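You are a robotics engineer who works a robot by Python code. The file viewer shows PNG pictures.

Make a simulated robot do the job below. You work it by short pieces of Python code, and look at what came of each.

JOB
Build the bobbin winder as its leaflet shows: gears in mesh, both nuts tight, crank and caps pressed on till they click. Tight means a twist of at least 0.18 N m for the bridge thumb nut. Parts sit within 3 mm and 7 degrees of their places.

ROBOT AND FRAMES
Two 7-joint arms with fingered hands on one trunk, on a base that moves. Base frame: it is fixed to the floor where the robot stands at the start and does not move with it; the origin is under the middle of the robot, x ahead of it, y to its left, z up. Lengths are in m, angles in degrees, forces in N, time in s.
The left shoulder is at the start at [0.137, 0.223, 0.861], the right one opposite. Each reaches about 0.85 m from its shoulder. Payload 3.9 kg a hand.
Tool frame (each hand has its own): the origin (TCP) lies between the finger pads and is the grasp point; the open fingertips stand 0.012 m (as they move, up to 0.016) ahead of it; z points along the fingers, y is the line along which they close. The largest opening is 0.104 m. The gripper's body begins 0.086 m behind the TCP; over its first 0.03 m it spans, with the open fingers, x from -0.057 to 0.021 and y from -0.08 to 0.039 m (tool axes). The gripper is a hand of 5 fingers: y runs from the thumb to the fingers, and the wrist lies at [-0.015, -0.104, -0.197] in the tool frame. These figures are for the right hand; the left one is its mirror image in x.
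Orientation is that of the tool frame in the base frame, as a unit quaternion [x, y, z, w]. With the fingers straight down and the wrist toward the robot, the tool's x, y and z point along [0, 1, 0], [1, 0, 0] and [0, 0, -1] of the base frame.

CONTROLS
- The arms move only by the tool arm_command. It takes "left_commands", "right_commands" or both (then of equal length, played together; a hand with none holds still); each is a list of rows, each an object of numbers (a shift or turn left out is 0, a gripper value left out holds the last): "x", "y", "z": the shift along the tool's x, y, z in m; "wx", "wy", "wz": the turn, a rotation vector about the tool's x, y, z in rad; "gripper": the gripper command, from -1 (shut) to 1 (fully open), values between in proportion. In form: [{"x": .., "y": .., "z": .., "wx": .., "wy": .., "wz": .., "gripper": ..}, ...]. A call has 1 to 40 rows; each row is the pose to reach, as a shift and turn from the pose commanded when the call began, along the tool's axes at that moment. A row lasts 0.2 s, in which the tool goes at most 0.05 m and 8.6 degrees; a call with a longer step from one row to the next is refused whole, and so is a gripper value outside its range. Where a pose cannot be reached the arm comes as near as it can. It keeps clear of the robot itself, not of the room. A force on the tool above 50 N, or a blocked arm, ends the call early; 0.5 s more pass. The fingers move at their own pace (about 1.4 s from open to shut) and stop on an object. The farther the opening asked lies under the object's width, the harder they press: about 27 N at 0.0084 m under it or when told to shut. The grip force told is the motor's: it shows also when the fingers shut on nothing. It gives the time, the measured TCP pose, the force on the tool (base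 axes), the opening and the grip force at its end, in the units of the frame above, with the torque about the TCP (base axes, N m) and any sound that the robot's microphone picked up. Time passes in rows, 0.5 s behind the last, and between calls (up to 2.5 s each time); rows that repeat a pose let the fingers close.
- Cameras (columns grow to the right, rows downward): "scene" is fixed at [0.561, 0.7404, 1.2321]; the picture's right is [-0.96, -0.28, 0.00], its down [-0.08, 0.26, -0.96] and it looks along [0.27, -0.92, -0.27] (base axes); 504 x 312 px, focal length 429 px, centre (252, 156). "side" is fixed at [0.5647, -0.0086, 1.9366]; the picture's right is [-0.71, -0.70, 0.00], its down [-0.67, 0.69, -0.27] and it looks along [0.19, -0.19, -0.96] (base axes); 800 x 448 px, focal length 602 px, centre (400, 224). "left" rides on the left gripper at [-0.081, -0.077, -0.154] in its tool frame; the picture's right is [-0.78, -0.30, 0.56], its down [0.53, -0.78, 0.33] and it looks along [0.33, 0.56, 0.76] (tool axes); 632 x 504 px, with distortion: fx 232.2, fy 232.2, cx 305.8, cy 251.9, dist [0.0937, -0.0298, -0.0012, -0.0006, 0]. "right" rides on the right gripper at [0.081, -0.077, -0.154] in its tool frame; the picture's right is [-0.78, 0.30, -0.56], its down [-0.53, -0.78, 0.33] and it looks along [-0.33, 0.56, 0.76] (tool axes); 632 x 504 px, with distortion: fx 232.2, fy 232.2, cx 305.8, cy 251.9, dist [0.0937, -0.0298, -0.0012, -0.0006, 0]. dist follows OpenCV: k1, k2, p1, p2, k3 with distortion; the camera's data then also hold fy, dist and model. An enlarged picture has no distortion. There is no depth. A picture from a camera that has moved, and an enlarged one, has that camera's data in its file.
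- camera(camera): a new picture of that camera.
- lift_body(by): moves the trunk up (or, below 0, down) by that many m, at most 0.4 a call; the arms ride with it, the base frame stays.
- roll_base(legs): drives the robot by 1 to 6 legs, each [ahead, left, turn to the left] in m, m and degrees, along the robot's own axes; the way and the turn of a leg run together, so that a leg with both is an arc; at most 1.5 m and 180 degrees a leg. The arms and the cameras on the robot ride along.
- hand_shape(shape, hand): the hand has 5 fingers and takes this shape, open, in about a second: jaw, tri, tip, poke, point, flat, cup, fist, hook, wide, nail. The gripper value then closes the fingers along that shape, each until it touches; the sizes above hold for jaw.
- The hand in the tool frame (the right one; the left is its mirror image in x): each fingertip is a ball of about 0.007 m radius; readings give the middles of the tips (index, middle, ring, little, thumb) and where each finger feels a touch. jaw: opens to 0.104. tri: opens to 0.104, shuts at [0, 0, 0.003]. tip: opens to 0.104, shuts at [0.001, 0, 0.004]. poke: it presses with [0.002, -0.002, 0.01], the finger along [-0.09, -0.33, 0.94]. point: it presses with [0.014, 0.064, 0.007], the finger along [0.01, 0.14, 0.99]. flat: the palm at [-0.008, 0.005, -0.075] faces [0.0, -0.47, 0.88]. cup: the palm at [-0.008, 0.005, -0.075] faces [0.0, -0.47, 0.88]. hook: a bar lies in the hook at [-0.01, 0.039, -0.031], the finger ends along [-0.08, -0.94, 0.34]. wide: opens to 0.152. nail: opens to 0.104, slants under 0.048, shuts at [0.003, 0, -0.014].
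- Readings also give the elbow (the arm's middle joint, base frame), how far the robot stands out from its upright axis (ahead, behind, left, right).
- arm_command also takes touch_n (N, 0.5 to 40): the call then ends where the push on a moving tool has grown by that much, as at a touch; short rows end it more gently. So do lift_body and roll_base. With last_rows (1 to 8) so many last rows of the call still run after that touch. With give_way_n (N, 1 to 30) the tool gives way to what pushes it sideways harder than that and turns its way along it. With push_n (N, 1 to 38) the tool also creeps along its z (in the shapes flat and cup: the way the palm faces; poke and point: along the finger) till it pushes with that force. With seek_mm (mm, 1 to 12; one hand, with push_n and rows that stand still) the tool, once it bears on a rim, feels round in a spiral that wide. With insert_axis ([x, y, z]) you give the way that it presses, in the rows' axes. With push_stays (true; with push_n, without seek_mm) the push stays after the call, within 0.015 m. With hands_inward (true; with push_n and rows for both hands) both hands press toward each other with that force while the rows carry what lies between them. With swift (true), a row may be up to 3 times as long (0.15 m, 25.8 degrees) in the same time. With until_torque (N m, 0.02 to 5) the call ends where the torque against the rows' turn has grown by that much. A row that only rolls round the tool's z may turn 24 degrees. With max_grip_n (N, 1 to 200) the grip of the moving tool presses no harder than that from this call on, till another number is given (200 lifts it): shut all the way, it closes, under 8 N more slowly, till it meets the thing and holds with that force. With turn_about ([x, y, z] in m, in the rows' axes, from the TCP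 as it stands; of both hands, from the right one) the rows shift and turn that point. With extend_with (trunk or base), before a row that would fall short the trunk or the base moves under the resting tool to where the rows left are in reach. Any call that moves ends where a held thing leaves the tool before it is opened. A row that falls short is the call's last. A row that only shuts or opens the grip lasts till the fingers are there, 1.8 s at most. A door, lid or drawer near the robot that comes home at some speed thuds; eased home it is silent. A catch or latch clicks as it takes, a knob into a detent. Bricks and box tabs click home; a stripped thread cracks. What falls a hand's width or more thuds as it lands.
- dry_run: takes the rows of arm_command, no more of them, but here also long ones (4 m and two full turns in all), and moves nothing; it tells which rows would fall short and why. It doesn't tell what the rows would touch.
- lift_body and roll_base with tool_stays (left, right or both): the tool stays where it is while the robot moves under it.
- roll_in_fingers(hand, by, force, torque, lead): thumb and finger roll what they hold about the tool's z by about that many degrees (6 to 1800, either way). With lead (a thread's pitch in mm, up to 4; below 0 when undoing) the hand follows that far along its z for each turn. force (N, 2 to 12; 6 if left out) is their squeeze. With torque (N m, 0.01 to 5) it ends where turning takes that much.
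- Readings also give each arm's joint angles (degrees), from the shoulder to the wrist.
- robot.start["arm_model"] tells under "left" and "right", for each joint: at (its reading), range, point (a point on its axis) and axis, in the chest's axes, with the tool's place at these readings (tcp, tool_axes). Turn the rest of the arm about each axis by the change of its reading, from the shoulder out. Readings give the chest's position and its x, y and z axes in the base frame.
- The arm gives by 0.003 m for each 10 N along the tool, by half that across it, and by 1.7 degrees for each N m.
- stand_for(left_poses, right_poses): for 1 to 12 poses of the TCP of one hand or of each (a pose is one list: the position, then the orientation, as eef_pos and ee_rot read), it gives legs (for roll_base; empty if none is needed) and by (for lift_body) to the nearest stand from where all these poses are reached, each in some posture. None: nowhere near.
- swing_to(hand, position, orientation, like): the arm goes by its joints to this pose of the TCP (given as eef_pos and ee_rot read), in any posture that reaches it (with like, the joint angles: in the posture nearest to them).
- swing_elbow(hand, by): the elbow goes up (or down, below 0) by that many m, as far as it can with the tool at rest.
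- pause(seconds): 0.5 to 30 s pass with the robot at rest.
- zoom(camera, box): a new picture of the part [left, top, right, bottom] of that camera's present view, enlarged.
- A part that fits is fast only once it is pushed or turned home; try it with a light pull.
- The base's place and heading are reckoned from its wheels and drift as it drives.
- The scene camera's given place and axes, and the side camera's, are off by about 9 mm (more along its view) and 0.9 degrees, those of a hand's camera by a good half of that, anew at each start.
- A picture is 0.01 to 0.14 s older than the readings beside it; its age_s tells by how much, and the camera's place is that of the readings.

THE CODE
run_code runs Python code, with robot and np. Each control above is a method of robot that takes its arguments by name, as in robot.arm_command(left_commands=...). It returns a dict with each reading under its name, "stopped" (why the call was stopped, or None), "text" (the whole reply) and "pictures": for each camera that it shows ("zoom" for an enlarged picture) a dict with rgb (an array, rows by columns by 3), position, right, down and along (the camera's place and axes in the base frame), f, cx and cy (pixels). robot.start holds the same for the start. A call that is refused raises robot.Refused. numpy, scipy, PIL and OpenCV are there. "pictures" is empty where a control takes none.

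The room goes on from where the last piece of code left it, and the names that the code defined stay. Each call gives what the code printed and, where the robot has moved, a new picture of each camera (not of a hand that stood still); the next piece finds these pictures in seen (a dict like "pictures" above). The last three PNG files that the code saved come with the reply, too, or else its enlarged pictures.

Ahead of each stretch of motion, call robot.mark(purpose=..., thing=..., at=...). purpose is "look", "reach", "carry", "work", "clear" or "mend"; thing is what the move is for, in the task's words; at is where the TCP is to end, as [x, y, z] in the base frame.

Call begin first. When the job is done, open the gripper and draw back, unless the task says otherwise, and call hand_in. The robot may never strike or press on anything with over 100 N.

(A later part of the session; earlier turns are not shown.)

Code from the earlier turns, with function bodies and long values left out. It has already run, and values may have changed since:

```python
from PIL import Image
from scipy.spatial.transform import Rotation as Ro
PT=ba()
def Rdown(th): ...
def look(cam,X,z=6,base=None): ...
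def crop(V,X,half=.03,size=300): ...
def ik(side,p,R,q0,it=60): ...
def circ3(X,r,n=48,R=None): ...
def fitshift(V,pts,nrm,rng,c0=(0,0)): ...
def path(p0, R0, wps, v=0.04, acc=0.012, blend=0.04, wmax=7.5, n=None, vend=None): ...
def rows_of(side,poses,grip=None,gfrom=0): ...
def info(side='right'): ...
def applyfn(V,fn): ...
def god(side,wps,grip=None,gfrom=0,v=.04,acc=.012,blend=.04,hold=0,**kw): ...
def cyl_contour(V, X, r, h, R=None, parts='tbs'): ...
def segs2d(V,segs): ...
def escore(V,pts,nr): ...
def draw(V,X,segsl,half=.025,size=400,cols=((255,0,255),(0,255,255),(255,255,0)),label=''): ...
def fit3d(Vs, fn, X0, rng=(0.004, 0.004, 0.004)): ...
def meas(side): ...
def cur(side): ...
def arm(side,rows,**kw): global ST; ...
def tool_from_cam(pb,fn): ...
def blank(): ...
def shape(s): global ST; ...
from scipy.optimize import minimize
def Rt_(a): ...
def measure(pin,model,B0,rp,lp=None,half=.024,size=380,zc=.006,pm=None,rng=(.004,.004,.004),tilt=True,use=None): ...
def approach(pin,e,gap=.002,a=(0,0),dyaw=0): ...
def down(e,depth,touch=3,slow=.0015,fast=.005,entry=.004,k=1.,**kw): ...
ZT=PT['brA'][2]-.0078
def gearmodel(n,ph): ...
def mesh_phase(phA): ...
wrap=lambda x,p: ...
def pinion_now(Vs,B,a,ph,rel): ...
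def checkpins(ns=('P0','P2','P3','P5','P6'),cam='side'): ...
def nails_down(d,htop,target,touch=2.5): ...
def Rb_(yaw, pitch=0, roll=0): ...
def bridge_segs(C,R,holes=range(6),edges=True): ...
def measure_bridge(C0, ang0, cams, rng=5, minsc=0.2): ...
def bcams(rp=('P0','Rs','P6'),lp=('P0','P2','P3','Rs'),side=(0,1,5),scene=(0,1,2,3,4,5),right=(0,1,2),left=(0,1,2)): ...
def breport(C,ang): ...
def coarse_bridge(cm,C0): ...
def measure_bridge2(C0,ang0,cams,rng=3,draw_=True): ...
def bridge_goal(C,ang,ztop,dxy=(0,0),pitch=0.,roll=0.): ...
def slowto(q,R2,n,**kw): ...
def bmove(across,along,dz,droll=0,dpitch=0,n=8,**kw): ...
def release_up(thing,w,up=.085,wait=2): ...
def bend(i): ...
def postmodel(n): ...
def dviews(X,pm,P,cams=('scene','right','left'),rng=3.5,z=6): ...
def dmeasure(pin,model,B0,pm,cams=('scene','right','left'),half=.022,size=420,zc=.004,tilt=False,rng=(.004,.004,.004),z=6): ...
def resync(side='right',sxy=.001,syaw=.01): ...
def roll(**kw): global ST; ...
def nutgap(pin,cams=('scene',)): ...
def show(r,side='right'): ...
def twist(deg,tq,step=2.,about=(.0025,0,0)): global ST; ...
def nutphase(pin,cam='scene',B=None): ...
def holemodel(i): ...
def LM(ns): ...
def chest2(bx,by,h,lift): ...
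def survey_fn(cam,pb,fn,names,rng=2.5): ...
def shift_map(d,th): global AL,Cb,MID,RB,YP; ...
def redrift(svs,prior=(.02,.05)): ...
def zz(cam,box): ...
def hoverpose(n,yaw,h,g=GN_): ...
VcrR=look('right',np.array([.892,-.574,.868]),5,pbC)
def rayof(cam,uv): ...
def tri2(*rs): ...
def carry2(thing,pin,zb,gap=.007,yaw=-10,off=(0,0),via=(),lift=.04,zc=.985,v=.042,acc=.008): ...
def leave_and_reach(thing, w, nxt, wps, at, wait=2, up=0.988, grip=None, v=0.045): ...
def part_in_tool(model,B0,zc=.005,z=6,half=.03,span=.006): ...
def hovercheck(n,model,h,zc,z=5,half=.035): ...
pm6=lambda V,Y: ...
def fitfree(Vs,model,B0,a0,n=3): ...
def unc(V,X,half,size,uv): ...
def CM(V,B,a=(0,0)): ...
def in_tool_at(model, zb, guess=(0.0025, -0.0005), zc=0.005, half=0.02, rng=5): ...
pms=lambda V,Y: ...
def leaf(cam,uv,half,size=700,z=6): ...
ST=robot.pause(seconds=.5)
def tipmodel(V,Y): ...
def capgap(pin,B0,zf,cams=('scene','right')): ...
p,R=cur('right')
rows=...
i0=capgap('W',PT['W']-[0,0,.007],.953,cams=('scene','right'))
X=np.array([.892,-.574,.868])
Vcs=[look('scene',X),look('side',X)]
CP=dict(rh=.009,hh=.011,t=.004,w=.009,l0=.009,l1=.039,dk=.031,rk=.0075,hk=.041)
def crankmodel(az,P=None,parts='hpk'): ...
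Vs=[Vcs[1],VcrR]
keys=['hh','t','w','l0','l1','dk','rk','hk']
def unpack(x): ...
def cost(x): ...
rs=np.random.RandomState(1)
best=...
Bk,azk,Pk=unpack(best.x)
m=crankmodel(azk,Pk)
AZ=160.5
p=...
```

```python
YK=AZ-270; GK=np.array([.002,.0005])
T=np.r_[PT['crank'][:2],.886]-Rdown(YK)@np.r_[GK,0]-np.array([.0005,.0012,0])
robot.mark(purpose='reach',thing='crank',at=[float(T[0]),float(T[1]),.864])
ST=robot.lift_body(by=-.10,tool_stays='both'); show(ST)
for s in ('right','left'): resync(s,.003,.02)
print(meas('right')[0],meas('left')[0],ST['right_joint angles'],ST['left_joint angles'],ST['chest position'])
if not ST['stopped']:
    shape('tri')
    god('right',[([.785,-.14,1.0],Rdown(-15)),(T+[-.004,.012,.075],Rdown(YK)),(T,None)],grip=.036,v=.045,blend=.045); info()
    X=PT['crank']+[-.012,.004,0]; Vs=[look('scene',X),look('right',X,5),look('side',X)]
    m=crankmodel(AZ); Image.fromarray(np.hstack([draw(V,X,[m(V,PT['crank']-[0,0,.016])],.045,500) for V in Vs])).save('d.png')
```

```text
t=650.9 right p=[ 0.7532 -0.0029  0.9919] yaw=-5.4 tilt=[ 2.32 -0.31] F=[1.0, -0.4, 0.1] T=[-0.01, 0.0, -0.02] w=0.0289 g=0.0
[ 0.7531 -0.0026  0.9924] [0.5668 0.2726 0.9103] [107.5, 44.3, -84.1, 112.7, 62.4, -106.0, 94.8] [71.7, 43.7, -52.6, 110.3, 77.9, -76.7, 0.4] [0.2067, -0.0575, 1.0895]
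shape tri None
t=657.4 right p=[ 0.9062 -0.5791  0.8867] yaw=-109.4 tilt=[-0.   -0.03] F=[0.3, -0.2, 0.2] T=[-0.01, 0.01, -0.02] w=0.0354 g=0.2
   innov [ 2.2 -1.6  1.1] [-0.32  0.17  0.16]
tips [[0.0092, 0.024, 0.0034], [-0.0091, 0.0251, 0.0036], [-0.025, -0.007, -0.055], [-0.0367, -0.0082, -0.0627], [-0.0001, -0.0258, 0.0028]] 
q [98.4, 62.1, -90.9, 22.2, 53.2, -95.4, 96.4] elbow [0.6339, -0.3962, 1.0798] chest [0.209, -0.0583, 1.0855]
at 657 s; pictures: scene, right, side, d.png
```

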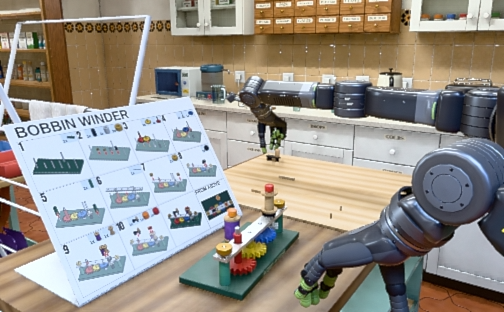

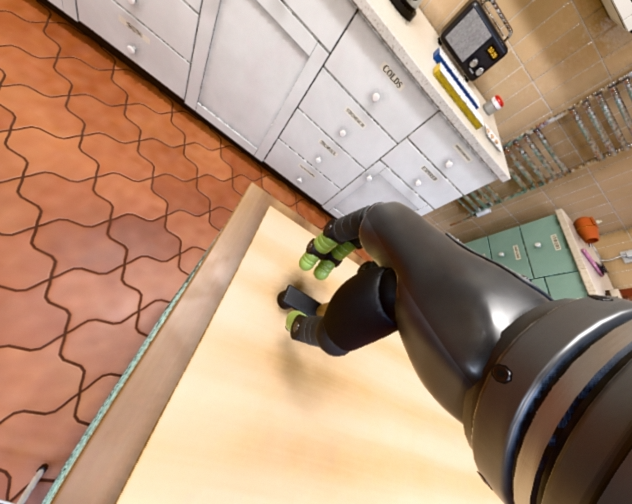

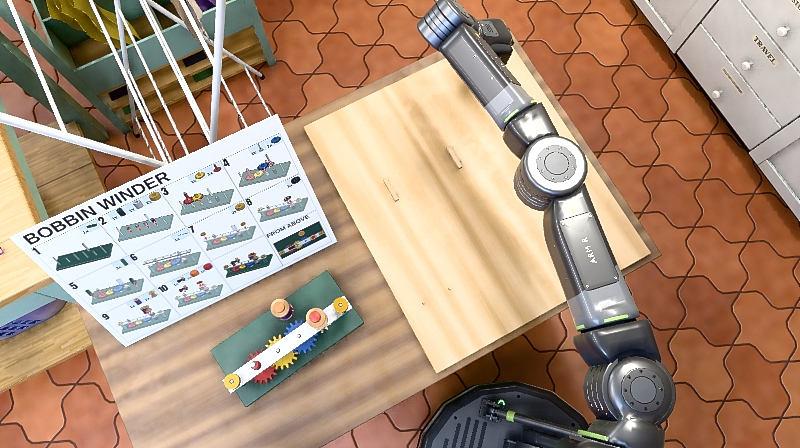

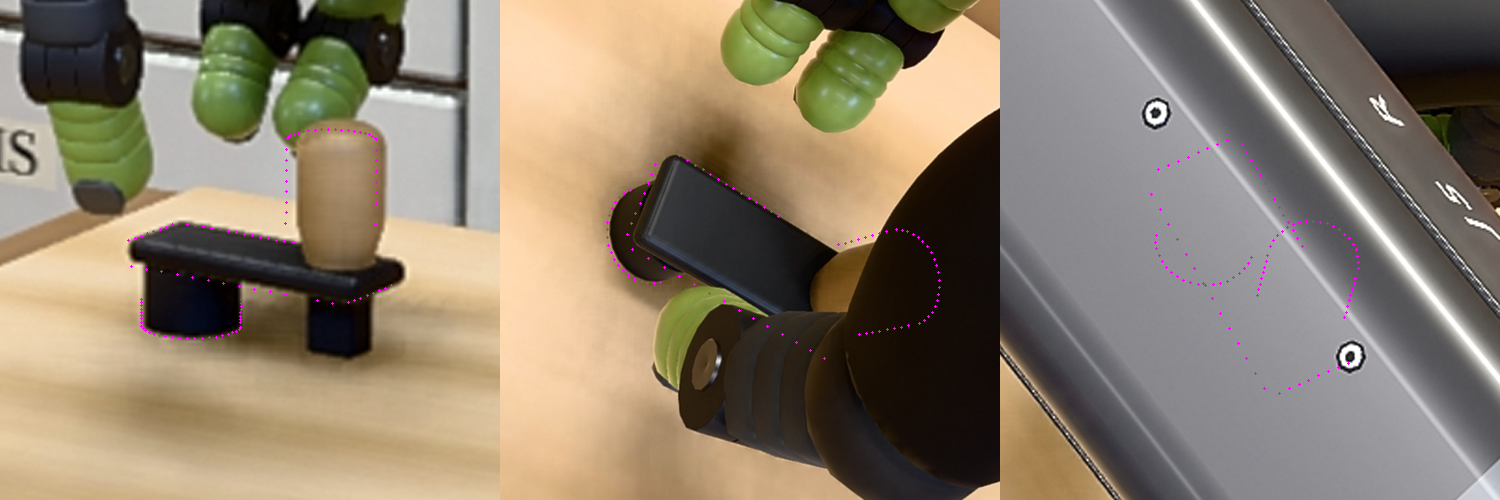

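```python
CP.update(dk=.0315,l1=.040,rk=.0078)
def crank_in_tool(B0,az0,span=.004,z=6,half=.03,parts='hp',rng=4):
    pb=robot.camera(camera='right')['pictures']['right']; V=look('right',B0+[0,0,.012],z,pb); fn=np.zeros(6); applyfn(V,fn); pt,Rt=tool_from_cam(pb,fn)
    u=(B0-V.o); u/=np.linalg.norm(u); out=[]; yaw=np.degrees(np.arctan2(Rt[1,1],Rt[0,1]))
    for t in np.arange(-span,span+1e-4,.002):
      for da in (-3,-1.5,0,1.5,3):
        m=crankmodel(az0+da,parts=parts); B=B0+u*t; pts,nr=segs2d(V,m(V,B)); s,sc=fitshift(V,pts,nr,min(45,rng/V.mm(B))); out.append((sc,t,da,V.onz(*(V.proj(B)+s),B[2])))
    for t in sorted(set(o[1] for o in out)):
        sc,_,da,B=max([o for o in out if o[1]==t],key=lambda o:o[0]); print(round(t*1000),round(float(sc),3),'az-yaw-270',round(az0+da-yaw-270,1),(Rt.T@(B-pt)).round(4))
    sc,t,da,B=max(out,key=lambda o:o[0]); return draw(V,B+[0,0,.012],[crankmodel(az0+da,parts=parts)(V,B)],half,520)
im=crank_in_tool(PT['crank']-[0,0,.016],AZ)
V=look('scene',PT['crank']); pc,Rc=cur('right'); tips=np.array([pc+Rc@np.array(ST['right_fingertips'][i]) for i in (0,1,4)])
Image.fromarray(np.hstack([im,draw(V,PT['crank']+[0,0,.008],[crankmodel(AZ)(V,PT['crank']-[0,0,.016]),[tips]],.045,520)])).save('d.png'); print(meas('right')[0])
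```

```text
-4 0.248 az-yaw-270 -3.0 [ 0.0002 -0.0011  0.0361]
-2 0.263 az-yaw-270 -3.0 [-0.0004 -0.0005  0.0378]
0 0.272 az-yaw-270 -3.0 [-0.0011  0.0002  0.0395]
2 0.278 az-yaw-270 -1.5 [-0.0018  0.0007  0.0413]
4 0.284 az-yaw-270 -0.0 [-0.0024  0.0014  0.043 ]
[ 0.9066 -0.5801  0.8871]
at 657 s; pictures: d.png
```

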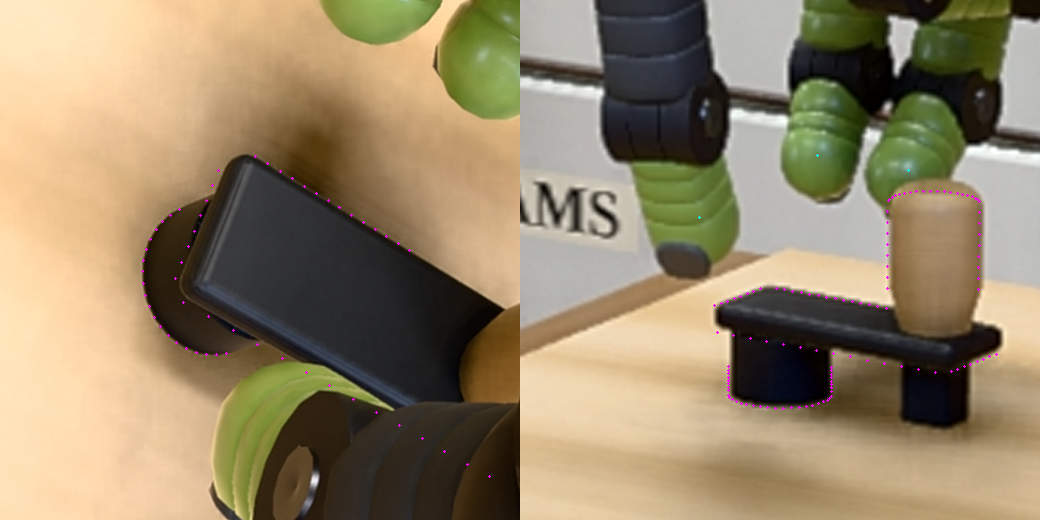

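```python
CP.update(w=.0086,l0=.0086)
rows=[dict(x=-.0024*min(1,(i+1)/2),y=.0007*min(1,(i+1)/2),z=z) for i,z in enumerate((.002,.007,.013,.018,.021))]
arm('right',rows); info()
im=crank_in_tool(PT['crank']-[0,0,.016],AZ,span=.002)
V=look('scene',PT['crank']); pc,Rc=cur('right'); tips=np.array([pc+Rc@np.array(ST['right_fingertips'][i]) for i in (0,1,4)])
Image.fromarray(np.hstack([im,draw(V,PT['crank']+[-.008,0,.002],[crankmodel(AZ)(V,PT['crank']-[0,0,.016]),[tips]],.035,520)])).save('d.png'); print(meas('right')[0])
```

```text
t=658.7 right p=[ 0.9039 -0.5789  0.8656] yaw=-109.3 tilt=[-0.01 -0.04] F=[-0.3, 0.3, 0.4] T=[-0.03, -0.01, -0.01] w=0.0354 g=0.0
   innov [ 0.4  0.1 -0.3] [-0.17  0.15  0.02]
tips [[0.0092, 0.024, 0.0034], [-0.0091, 0.0251, 0.0036], [-0.025, -0.007, -0.055], [-0.0367, -0.0082, -0.0627], [-0.0001, -0.0258, 0.0028]] 
q [94.9, 63.3, -89.8, 24.5, 54.6, -94.2, 98.7] elbow [0.6295, -0.4038, 1.0722] chest [0.209, -0.0583, 1.0855]
-2 0.284 az-yaw-270 -1.6 [ 0.0015 -0.0009  0.017 ]
0 0.302 az-yaw-270 -0.1 [ 0.0008 -0.0002  0.0187]
2 0.307 az-yaw-270 -0.1 [0.0001 0.0006 0.0203]
[ 0.9041 -0.5789  0.8654]
at 659 s; pictures: scene, right, side, d.png
```

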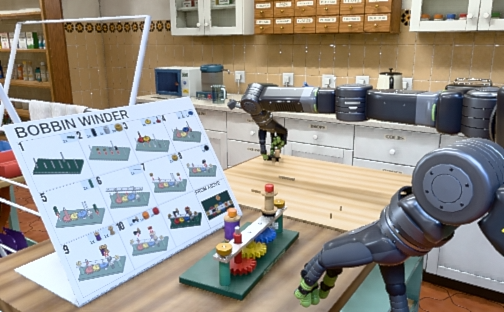

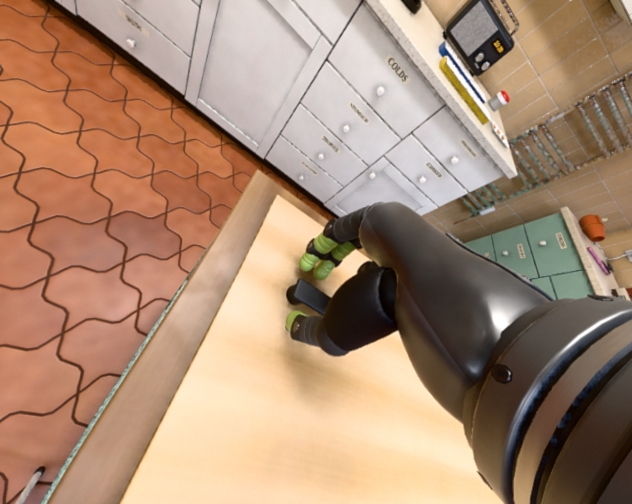

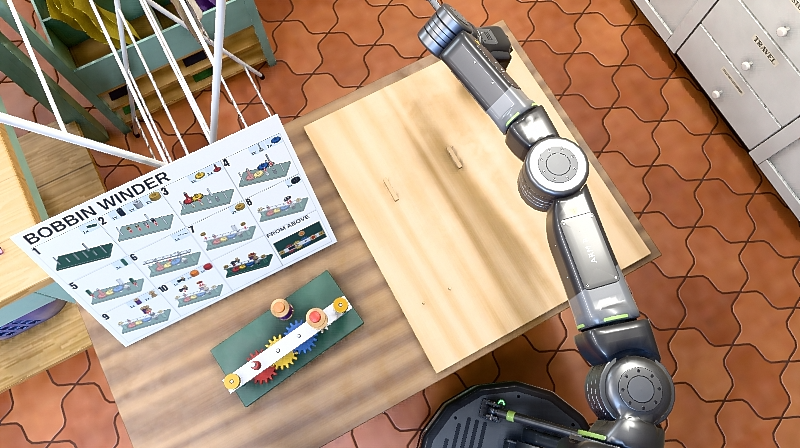

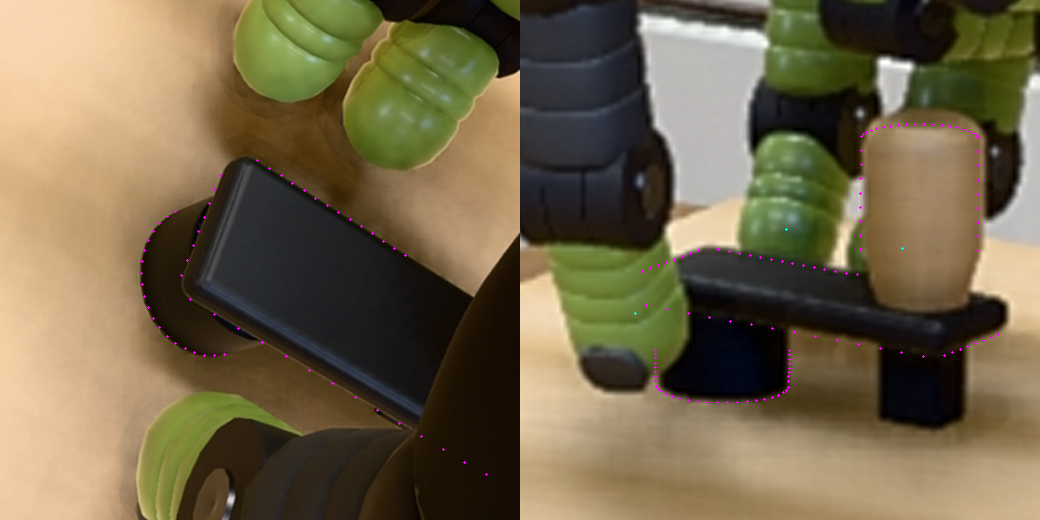

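```python
arm('right',[dict(x=-.0022)]+[dict(x=-.0022,gripper=-1)]*3,max_grip_n=7); info()
im=crank_in_tool(PT['crank']-[0,0,.016],AZ,span=.002)
V=look('scene',PT['crank'])
Image.fromarray(np.hstack([im,draw(V,PT['crank']+[-.008,0,.002],[crankmodel(AZ)(V,PT['crank']-[0,0,.016])],.035,520)])).save('d.png')
```

```text
t=660.8 right p=[ 0.9021 -0.5783  0.8653] yaw=-109.3 tilt=[-0.02 -0.04] F=[0.6, 0.6, 0.9] T=[0.01, 0.01, -0.02] w=0.0136 g=6.8
   | right_mean force: [-0.12, -0.04, -0.05]
   | right_touch: [[0.0082, 0.0087, 0.0047], [-0.0083, 0.0076, 0.0038], -, -, [0.0002, -0.0092, 0.0025]]
   innov [ 1.  -0.5 -1.1] [-0.17  0.14  0.01]
tips [[0.008, 0.0153, 0.0033], [-0.008, 0.0135, 0.0036], [-0.0249, -0.0071, -0.0603], [-0.0353, -0.0085, -0.067], [0.001, -0.0152, 0.0028]] 
q [94.7, 64.3, -89.7, 26.7, 54.7, -94.8, 99.7] elbow [0.6259, -0.4084, 1.0742] chest [0.2089, -0.0583, 1.0855]
-2 0.227 az-yaw-270 -3.0 [0.0032 0.0004 0.017 ]
0 0.235 az-yaw-270 -3.0 [0.0025 0.0012 0.0187]
2 0.247 az-yaw-270 -3.0 [0.0018 0.0017 0.0204]
at 661 s; pictures: scene, right, side, d.png
```

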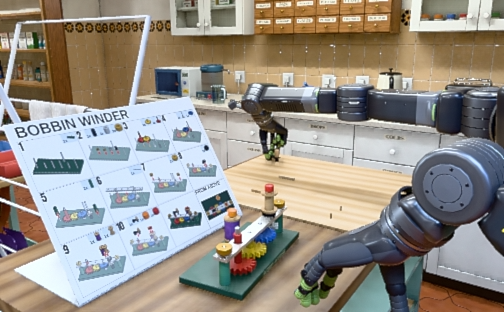

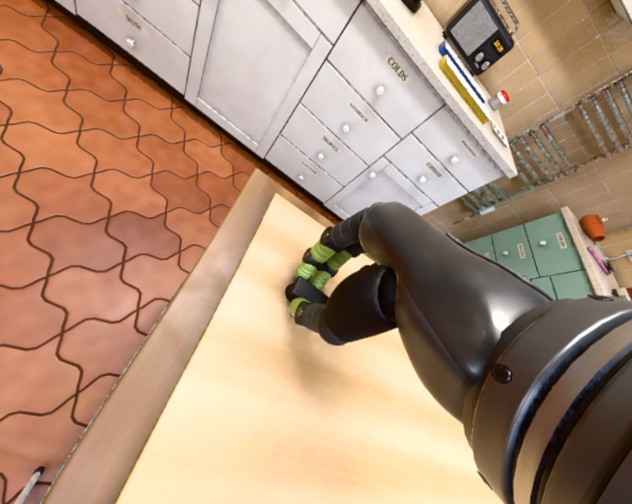

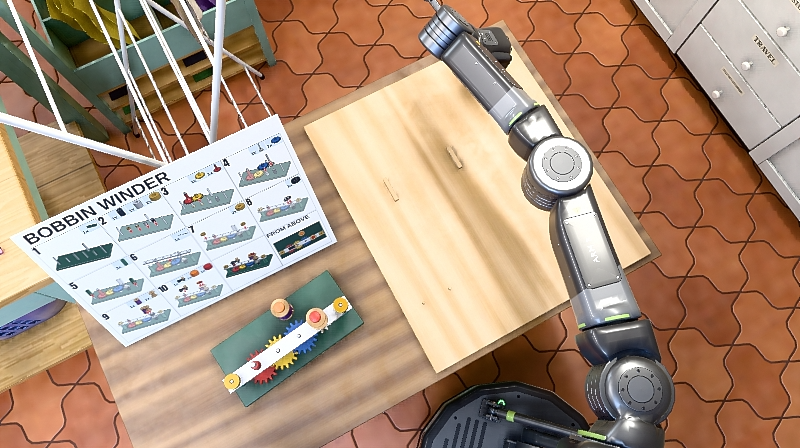

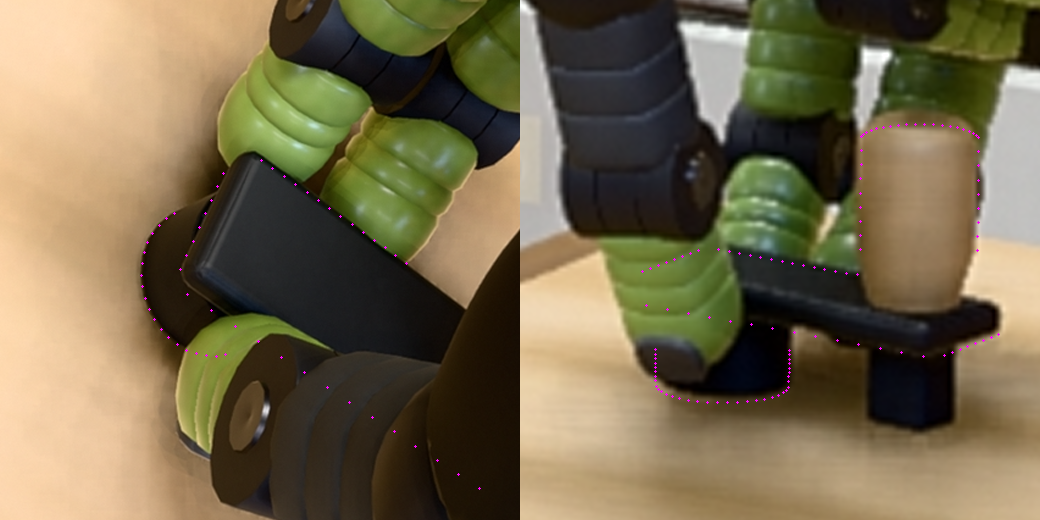

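```python
def rsmodel(V,Y): return [circ3(Y,.003,16)]+(cyl_contour(V,Y-[0,0,.002],.0045,.007,parts='s')+cyl_contour(V,Y-[0,0,.0115],.007,.012,parts='s') if V.cam!='side' else [circ3(Y-[0,0,.0013],.0045,20)])
Vs=[look('scene',PT['Rs']),look('side',PT['Rs'])]; X,sc=fit3d(Vs,rsmodel,PT['Rs'],(.002,.002,.001)); print(((X-PT['Rs'])*1000).round(2),round(float(sc),3))
Image.fromarray(np.hstack([draw(V,X-[0,0,.005],[rsmodel(V,X)],half=.018,size=420) for V in Vs])).save('a.png')
if np.linalg.norm(X-PT['Rs'])<.0013: PT['Rs']=X
B0=carry2('crank','Rs',.018,yaw=-5.5,off=(.0028,.0008),via=[([.875,-.50,.975],Rdown(-95)),([.795,-.17,1.005],Rdown(-25))],lift=.045,zc=1.005,acc=.009)
if not ST['stopped']:
    azn=-5.5-90-4.5
    e,a,Vs=measure('Rs',crankmodel(azn),B0,LM(['P0','P2']),LM(['P0','P2','P3']),zc=.012,half=.036,size=500,rng=(.006,.006,.004),pm=rsmodel)
```

```text
[0.15 0.35 0.35] 0.307
t=667.2 right p=[0.7719 0.1232 0.9574] yaw=-5.6 tilt=[-0.01  0.  ] F=[0.4, 0.5, 0.1] T=[0.03, -0.02, -0.01] w=0.0138 g=7.5
   | right_touch: [[0.0087, 0.0088, 0.004], [-0.0089, 0.0076, 0.0041], -, -, [-0.0002, -0.0097, 0.0032]]
   innov [ 1.9 -1.9  0. ] [-0.08  0.08 -0.18]
q [109.0, 23.4, -93.7, 88.6, 64.2, -96.8, 96.7] elbow [0.6662, -0.1852, 1.1465] tips [0.009, 0.0133, 0.0039] [0.0, -0.0151, 0.0026]
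right pnp [ 1.13 -0.75 -9.02  0.12  0.17 -0.22] {'P0': 0.3, 'P2': 0.7}
left pnp [ 0.72 -1.31  0.61  0.1   0.11  0.05] {'P0': 0.5, 'P2': 0.7, 'P3': 0.3}
bottom rel pin mm [-0.61 -1.25  8.51] lean deg [0.4 0.7] score 0.185
tool by cam - cmd [-2.2  2.2  8.5] bottom in tool [0.0013 0.0034 0.025 ]
at 667 s; pictures: scene, right, side, a.png, d.png
```

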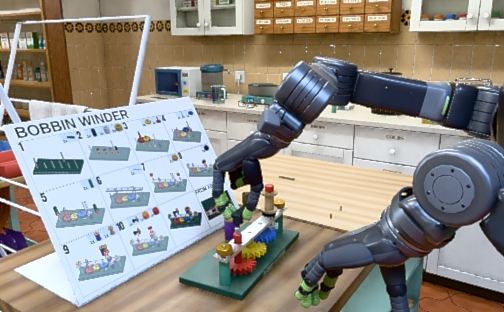

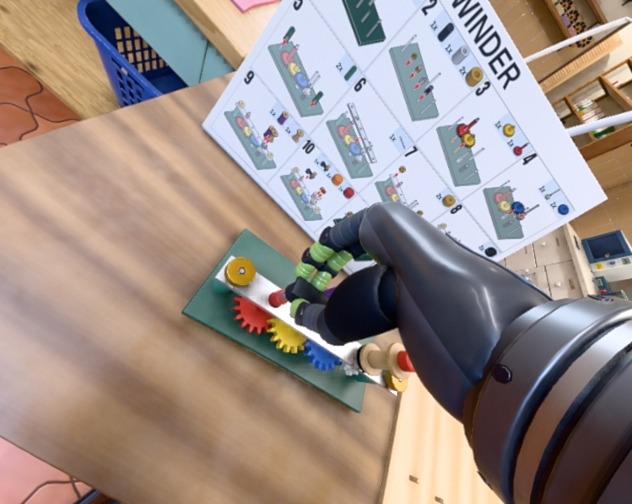

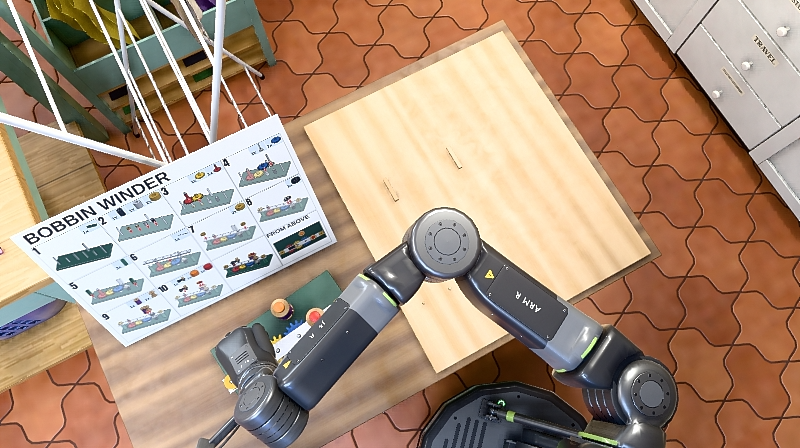

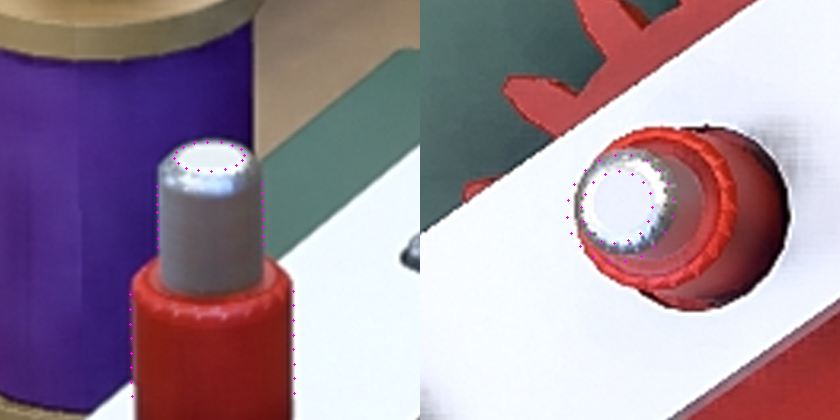

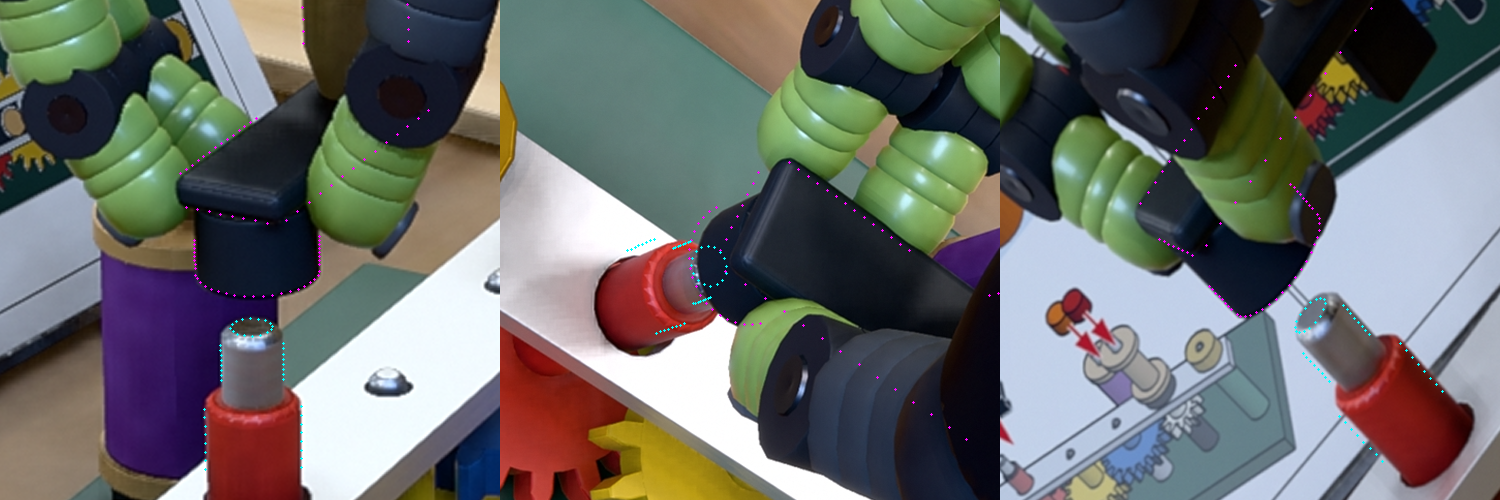

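```python
def hubmodel(V,B,a=(0,0)):
    R=Rt_(a); return cyl_contour(V,B+R[:,2]*.009,.009,.009,R,'bs')
def rsm(V,Y): return [circ3(Y,.003,16)]+cyl_contour(V,Y-[0,0,.002],.0045,.007,parts='s')+cyl_contour(V,Y-[0,0,.012],.0068,.011,parts='s')
def crank_measure(B0,pm=rsm,cams=('scene','left'),zc=.002,rng=(.003,.003,.003)):
    X=PT['Rs']+[0,0,zc]; Vs=dviews(X,pm,PT['Rs'],cams,rng=2.5); B,sc=fit3d(Vs,hubmodel,B0,rng)
    print('hub bottom rel tip mm',((B-PT['Rs'])*1000).round(2),round(float(sc),3))
    Image.fromarray(np.hstack([draw(V,X,[hubmodel(V,B),pm(V,PT['Rs'])],half=.026,size=560) for V in Vs])).save('d.png'); return B-PT['Rs'],Vs
e,Vs=crank_measure(PT['Rs']+e)
```

```text
scene shift [-0.11 -0.11] 0.37; left shift [-1.22  1.05] 0.35; 
hub bottom rel tip mm [-0.96 -0.25  8.66] 0.379
at 667 s; pictures: d.png
```

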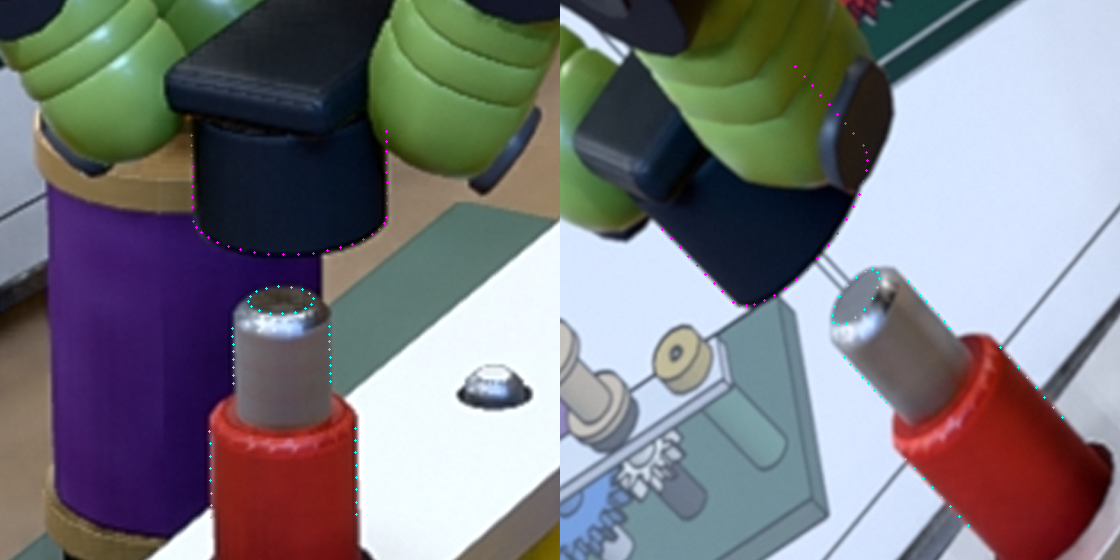

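```python
B0=approach('Rs',e,gap=.002)
e,Vs=crank_measure(B0)
if np.linalg.norm(e[:2])<.0009:
    dz=down(e,.011,touch=3,slow=.0012,fast=.0015,k=.6)
    X=PT['Rs']; Image.fromarray(np.hstack([crop(look(c,X),X,.03,500)[0] for c in ('scene','left','right')])).save('e.png')
```

```text
t=668.3 right p=[0.7726 0.1235 0.951 ] yaw=-5.6 tilt=[-0.01  0.01] F=[-0.9, -0.2, 0.0] T=[-0.03, 0.0, 0.0] w=0.0142 g=6.8
   | right_touch: [[0.0086, 0.0091, 0.0043], [-0.0084, 0.0076, 0.0042], -, -, [0.0003, -0.0097, 0.0033]]
   innov [-1.   0.6  1.2] [-0.08  0.08 -0.11]
scene shift [-0.05  0.72] 0.29; left shift [-0.88  1.43] 0.32; 
hub bottom rel tip mm [-1.2   1.85  1.85] 0.349
at 668 s; pictures: scene, right, side, d.png
```

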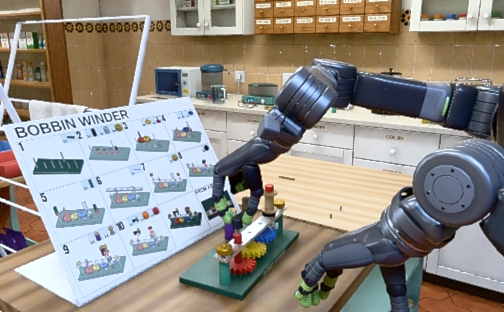

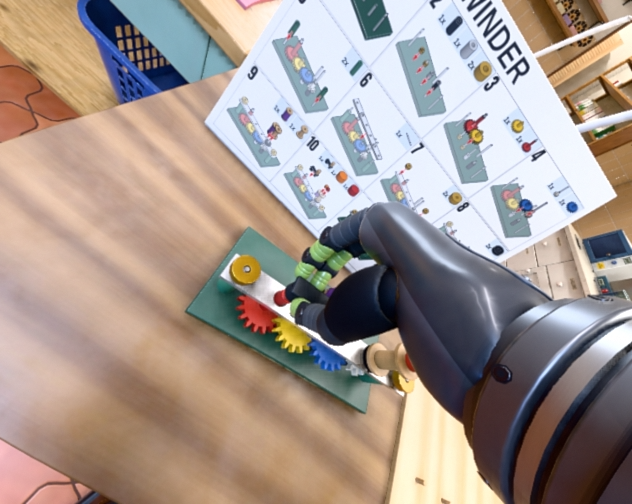

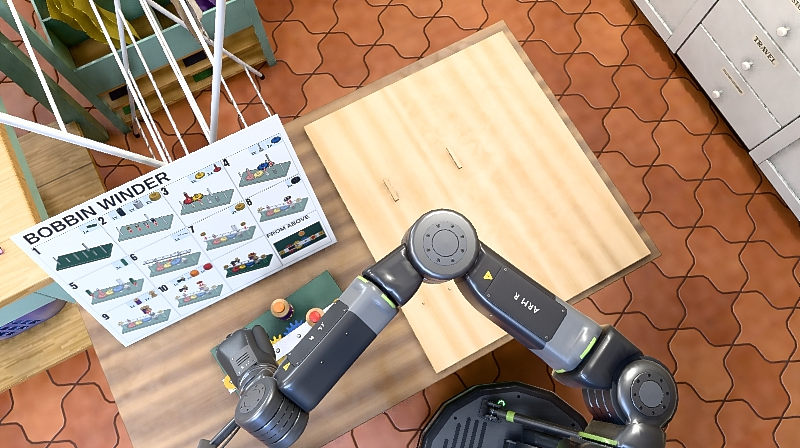

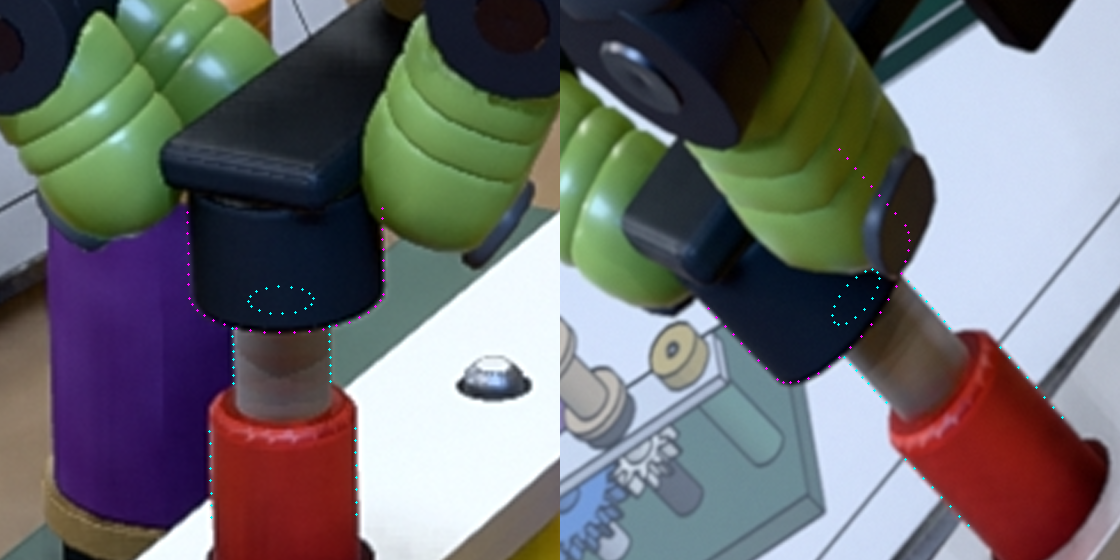

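```python
p,R=cur('right'); arm('right',rows_of('right',[(p+[.0009,-.0012,-.0004],R)]))
rsm2=lambda V,Y: cyl_contour(V,Y-[0,0,.003],.0045,.006,parts='s')+cyl_contour(V,Y-[0,0,.012],.0068,.011,parts='s')+[circ3(Y-[0,0,.0112],.0058,24)]
e,Vs=crank_measure(PT['Rs']+[0,0,.002],pm=rsm2)
```

```text
t=668.9 right p=[0.7735 0.1224 0.9506] yaw=-5.6 tilt=[-0.02  0.01] F=[0.5, 0.8, 0.3] T=[0.05, -0.01, 0.0] w=0.015 g=7.0
   | right_touch: [[0.0084, 0.009, 0.0024], [-0.0086, 0.0082, 0.0037], -, -, [-0.0001, -0.0104, 0.0034]]
   innov [-0.   0.5 -0. ] [-0.09  0.07 -0.12]
scene shift [-0.05 -0.11] 0.32; left shift [-1.3   0.88] 0.34; 
hub bottom rel tip mm [ 0.65 -0.15  1.15] 0.341
at 669 s; pictures: scene, side, d.png
```

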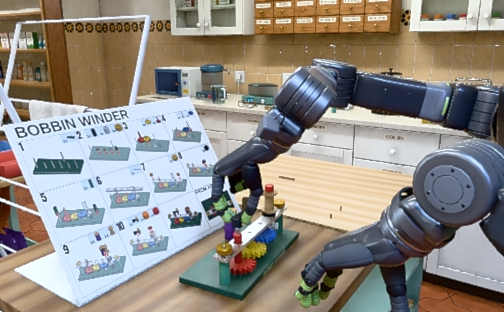

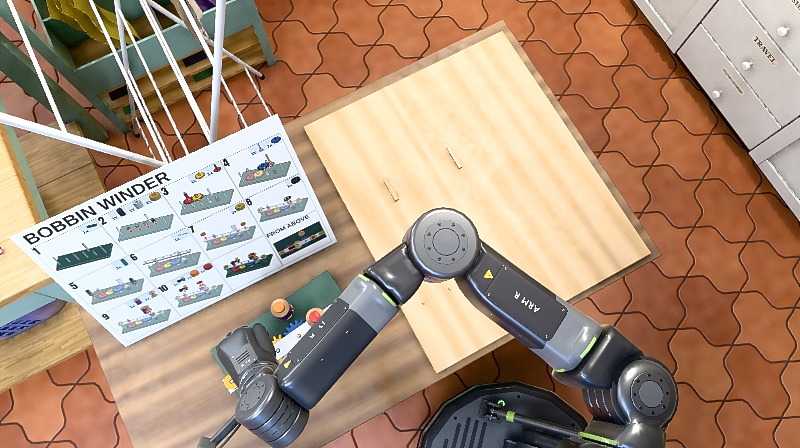

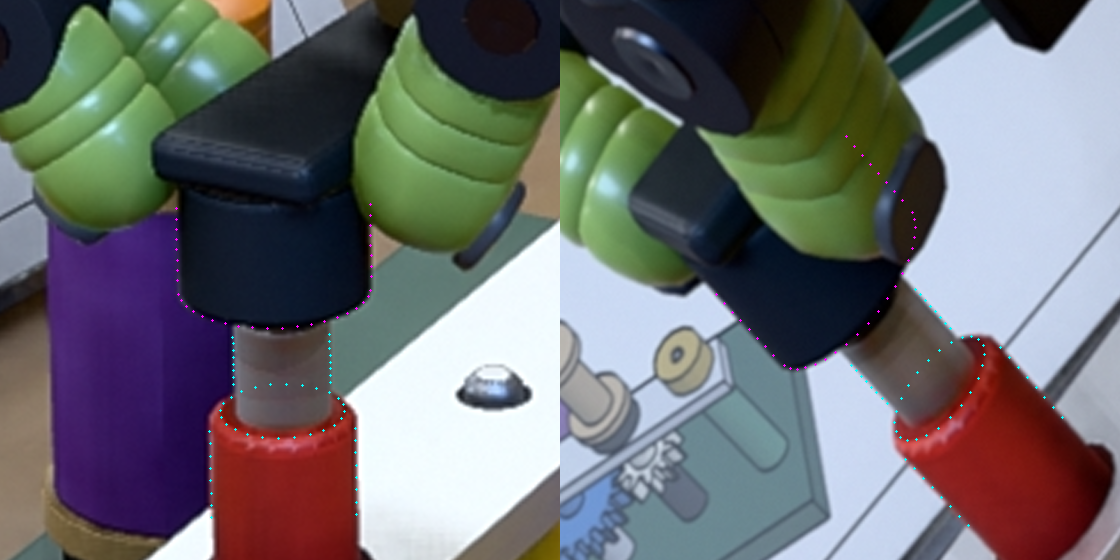

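```python
p,R=cur('right'); zs=[.001,.002,.003,.0042,.0056,.007,.0084,.0098,.011,.012]
arm('right',rows_of('right',[(p+[0,-.0004*min(1,z/.003),-z],R) for z in zs]),touch_n=3); dz=p[2]-cur('right')[0][2]-e[2]; print('depth',dz)
rsm3=lambda V,Y: cyl_contour(V,Y-[0,0,.014],.0068,.011,parts='s')+cyl_contour(V,np.r_[Y[:2],Y[2]-.0274],.0075,.001,parts='t')
e2,Vs=crank_measure(PT['Rs']-[0,0,dz],pm=rsm3,zc=-.006)
```

```text
t=671.2 right p=[0.7733 0.122  0.9387] yaw=-5.5 tilt=[-0.02  0.01] F=[-0.2, -0.1, 2.1] T=[-0.02, 0.02, -0.01] w=0.0153 g=7.3
   | right_touch: [[0.0097, 0.0089, 0.0028], [-0.0094, 0.0077, 0.0038], -, -, [0.0003, -0.0102, 0.0039]]
   innov [-1.5  0.5  0.4] [-0.17 -0.01 -0.03]
depth 0.010801371924508696
scene shift [ 0.17 -0.05] 0.42; left shift [-1.13  0.93] 0.43; 
hub bottom rel tip mm [ -0.15   0.15 -10.  ] 0.329
at 671 s; pictures: scene, right, side, d.png
```

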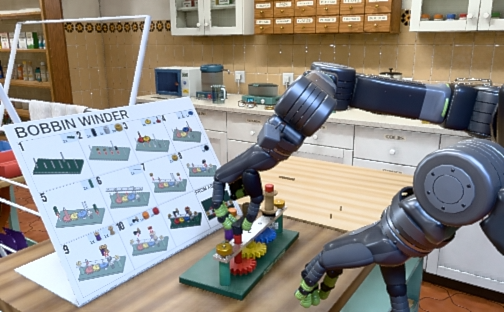

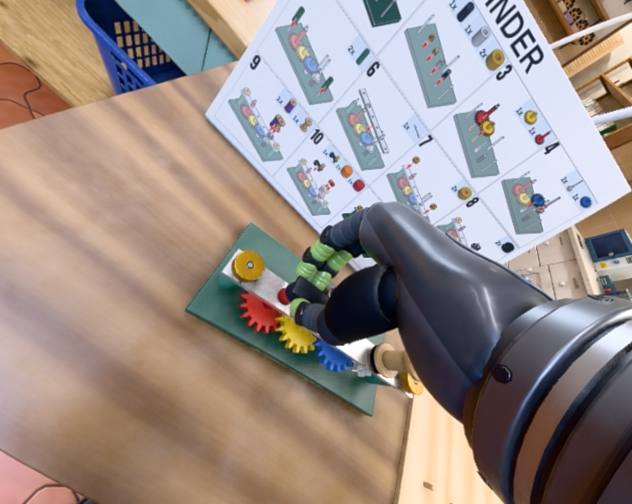

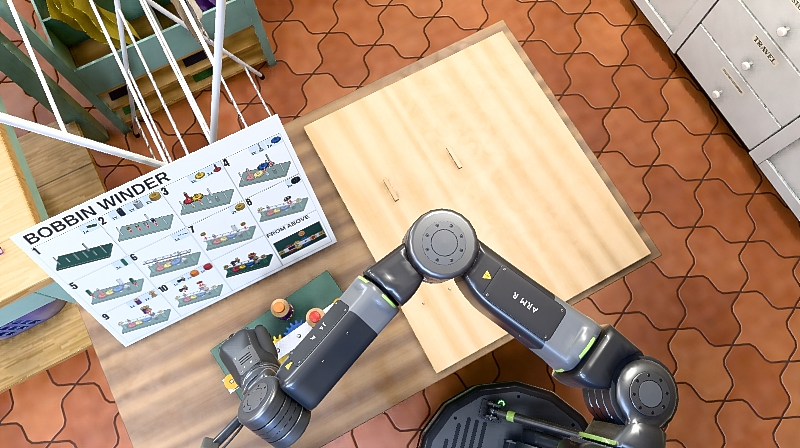

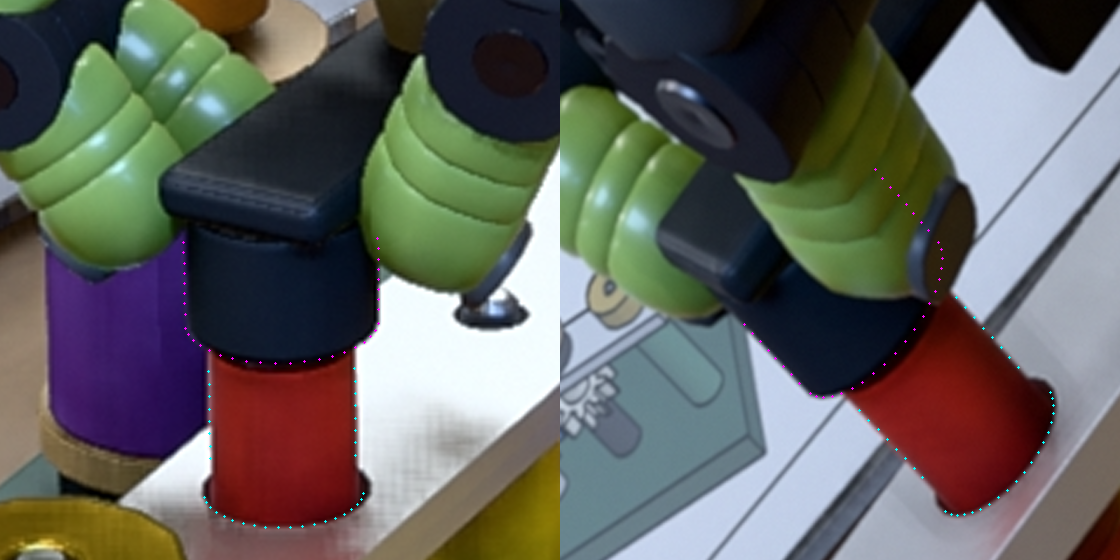

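```python
p0_=cur('right')[0]; robot.mark(purpose='work',thing='crank',at=[float(p0_[0]),float(p0_[1]),float(p0_[2]-.002)])
arm('right',[dict(z=-.0005,gripper=-1)]*2,max_grip_n=22); print(ST['right_fingertips'])
arm('right',[dict()]*6,push_n=12); print('went',p0_[2]-meas('right')[0][2],ST['right_fingertips'])
e2,Vs=crank_measure(PT['Rs']-[0,0,.011],pm=rsm3,zc=-.006)
```

```text
t=672.0 right p=[0.773  0.1221 0.9392] yaw=-5.5 tilt=[-0.02 -0.  ] F=[0.2, -0.3, 0.9] T=[0.0, 0.0, -0.02] w=0.013 g=21.7
   | right_touch: [[0.01, 0.0088, 0.0033], [-0.0073, 0.0078, 0.0042], -, -, [-0.0002, -0.0091, 0.0033]]
   innov [-1.6  0.9  0.2] [-0.17 -0.01 -0.05]
[[0.0089, 0.0137, 0.0023], [-0.009, 0.0133, 0.0041], [-0.0259, -0.0043, -0.0655], [-0.0372, -0.0057, -0.0714], [-0.0003, -0.0141, 0.0035]]
t=673.7 right p=[0.7728 0.1224 0.9313] yaw=-5.5 tilt=[-0.01  0.  ] F=[-2.0, -1.3, 8.0] T=[0.01, 0.01, -0.02] w=0.0118 g=22.2
   | right_mean force: [-0.23, -0.77, 5.55]
   | right_touch: [[0.0069, 0.0086, 0.0036], [-0.0088, 0.0087, -0.0015], [-0.0295, -0.0012, -0.043], -, [-0.0001, -0.0069, 0.0012]]
   | heard: snap
   innov [-1.6  2.1 -8. ] [ 0.08 -0.1   0.02]
went 0.007473477055181976 [[0.0078, 0.0128, 0.0032], [-0.0094, 0.0085, 0.0025], [-0.025, -0.0044, -0.0662], [-0.0372, -0.0057, -0.0714], [-0.0013, -0.011, 0.0019]]
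scene shift [-0.44 -0.05] 0.37; left shift [-1.43  1.15] 0.35; 
hub bottom rel tip mm [ -0.05   0.5  -10.65] 0.257
at 674 s; pictures: scene, right, side, d.png
```

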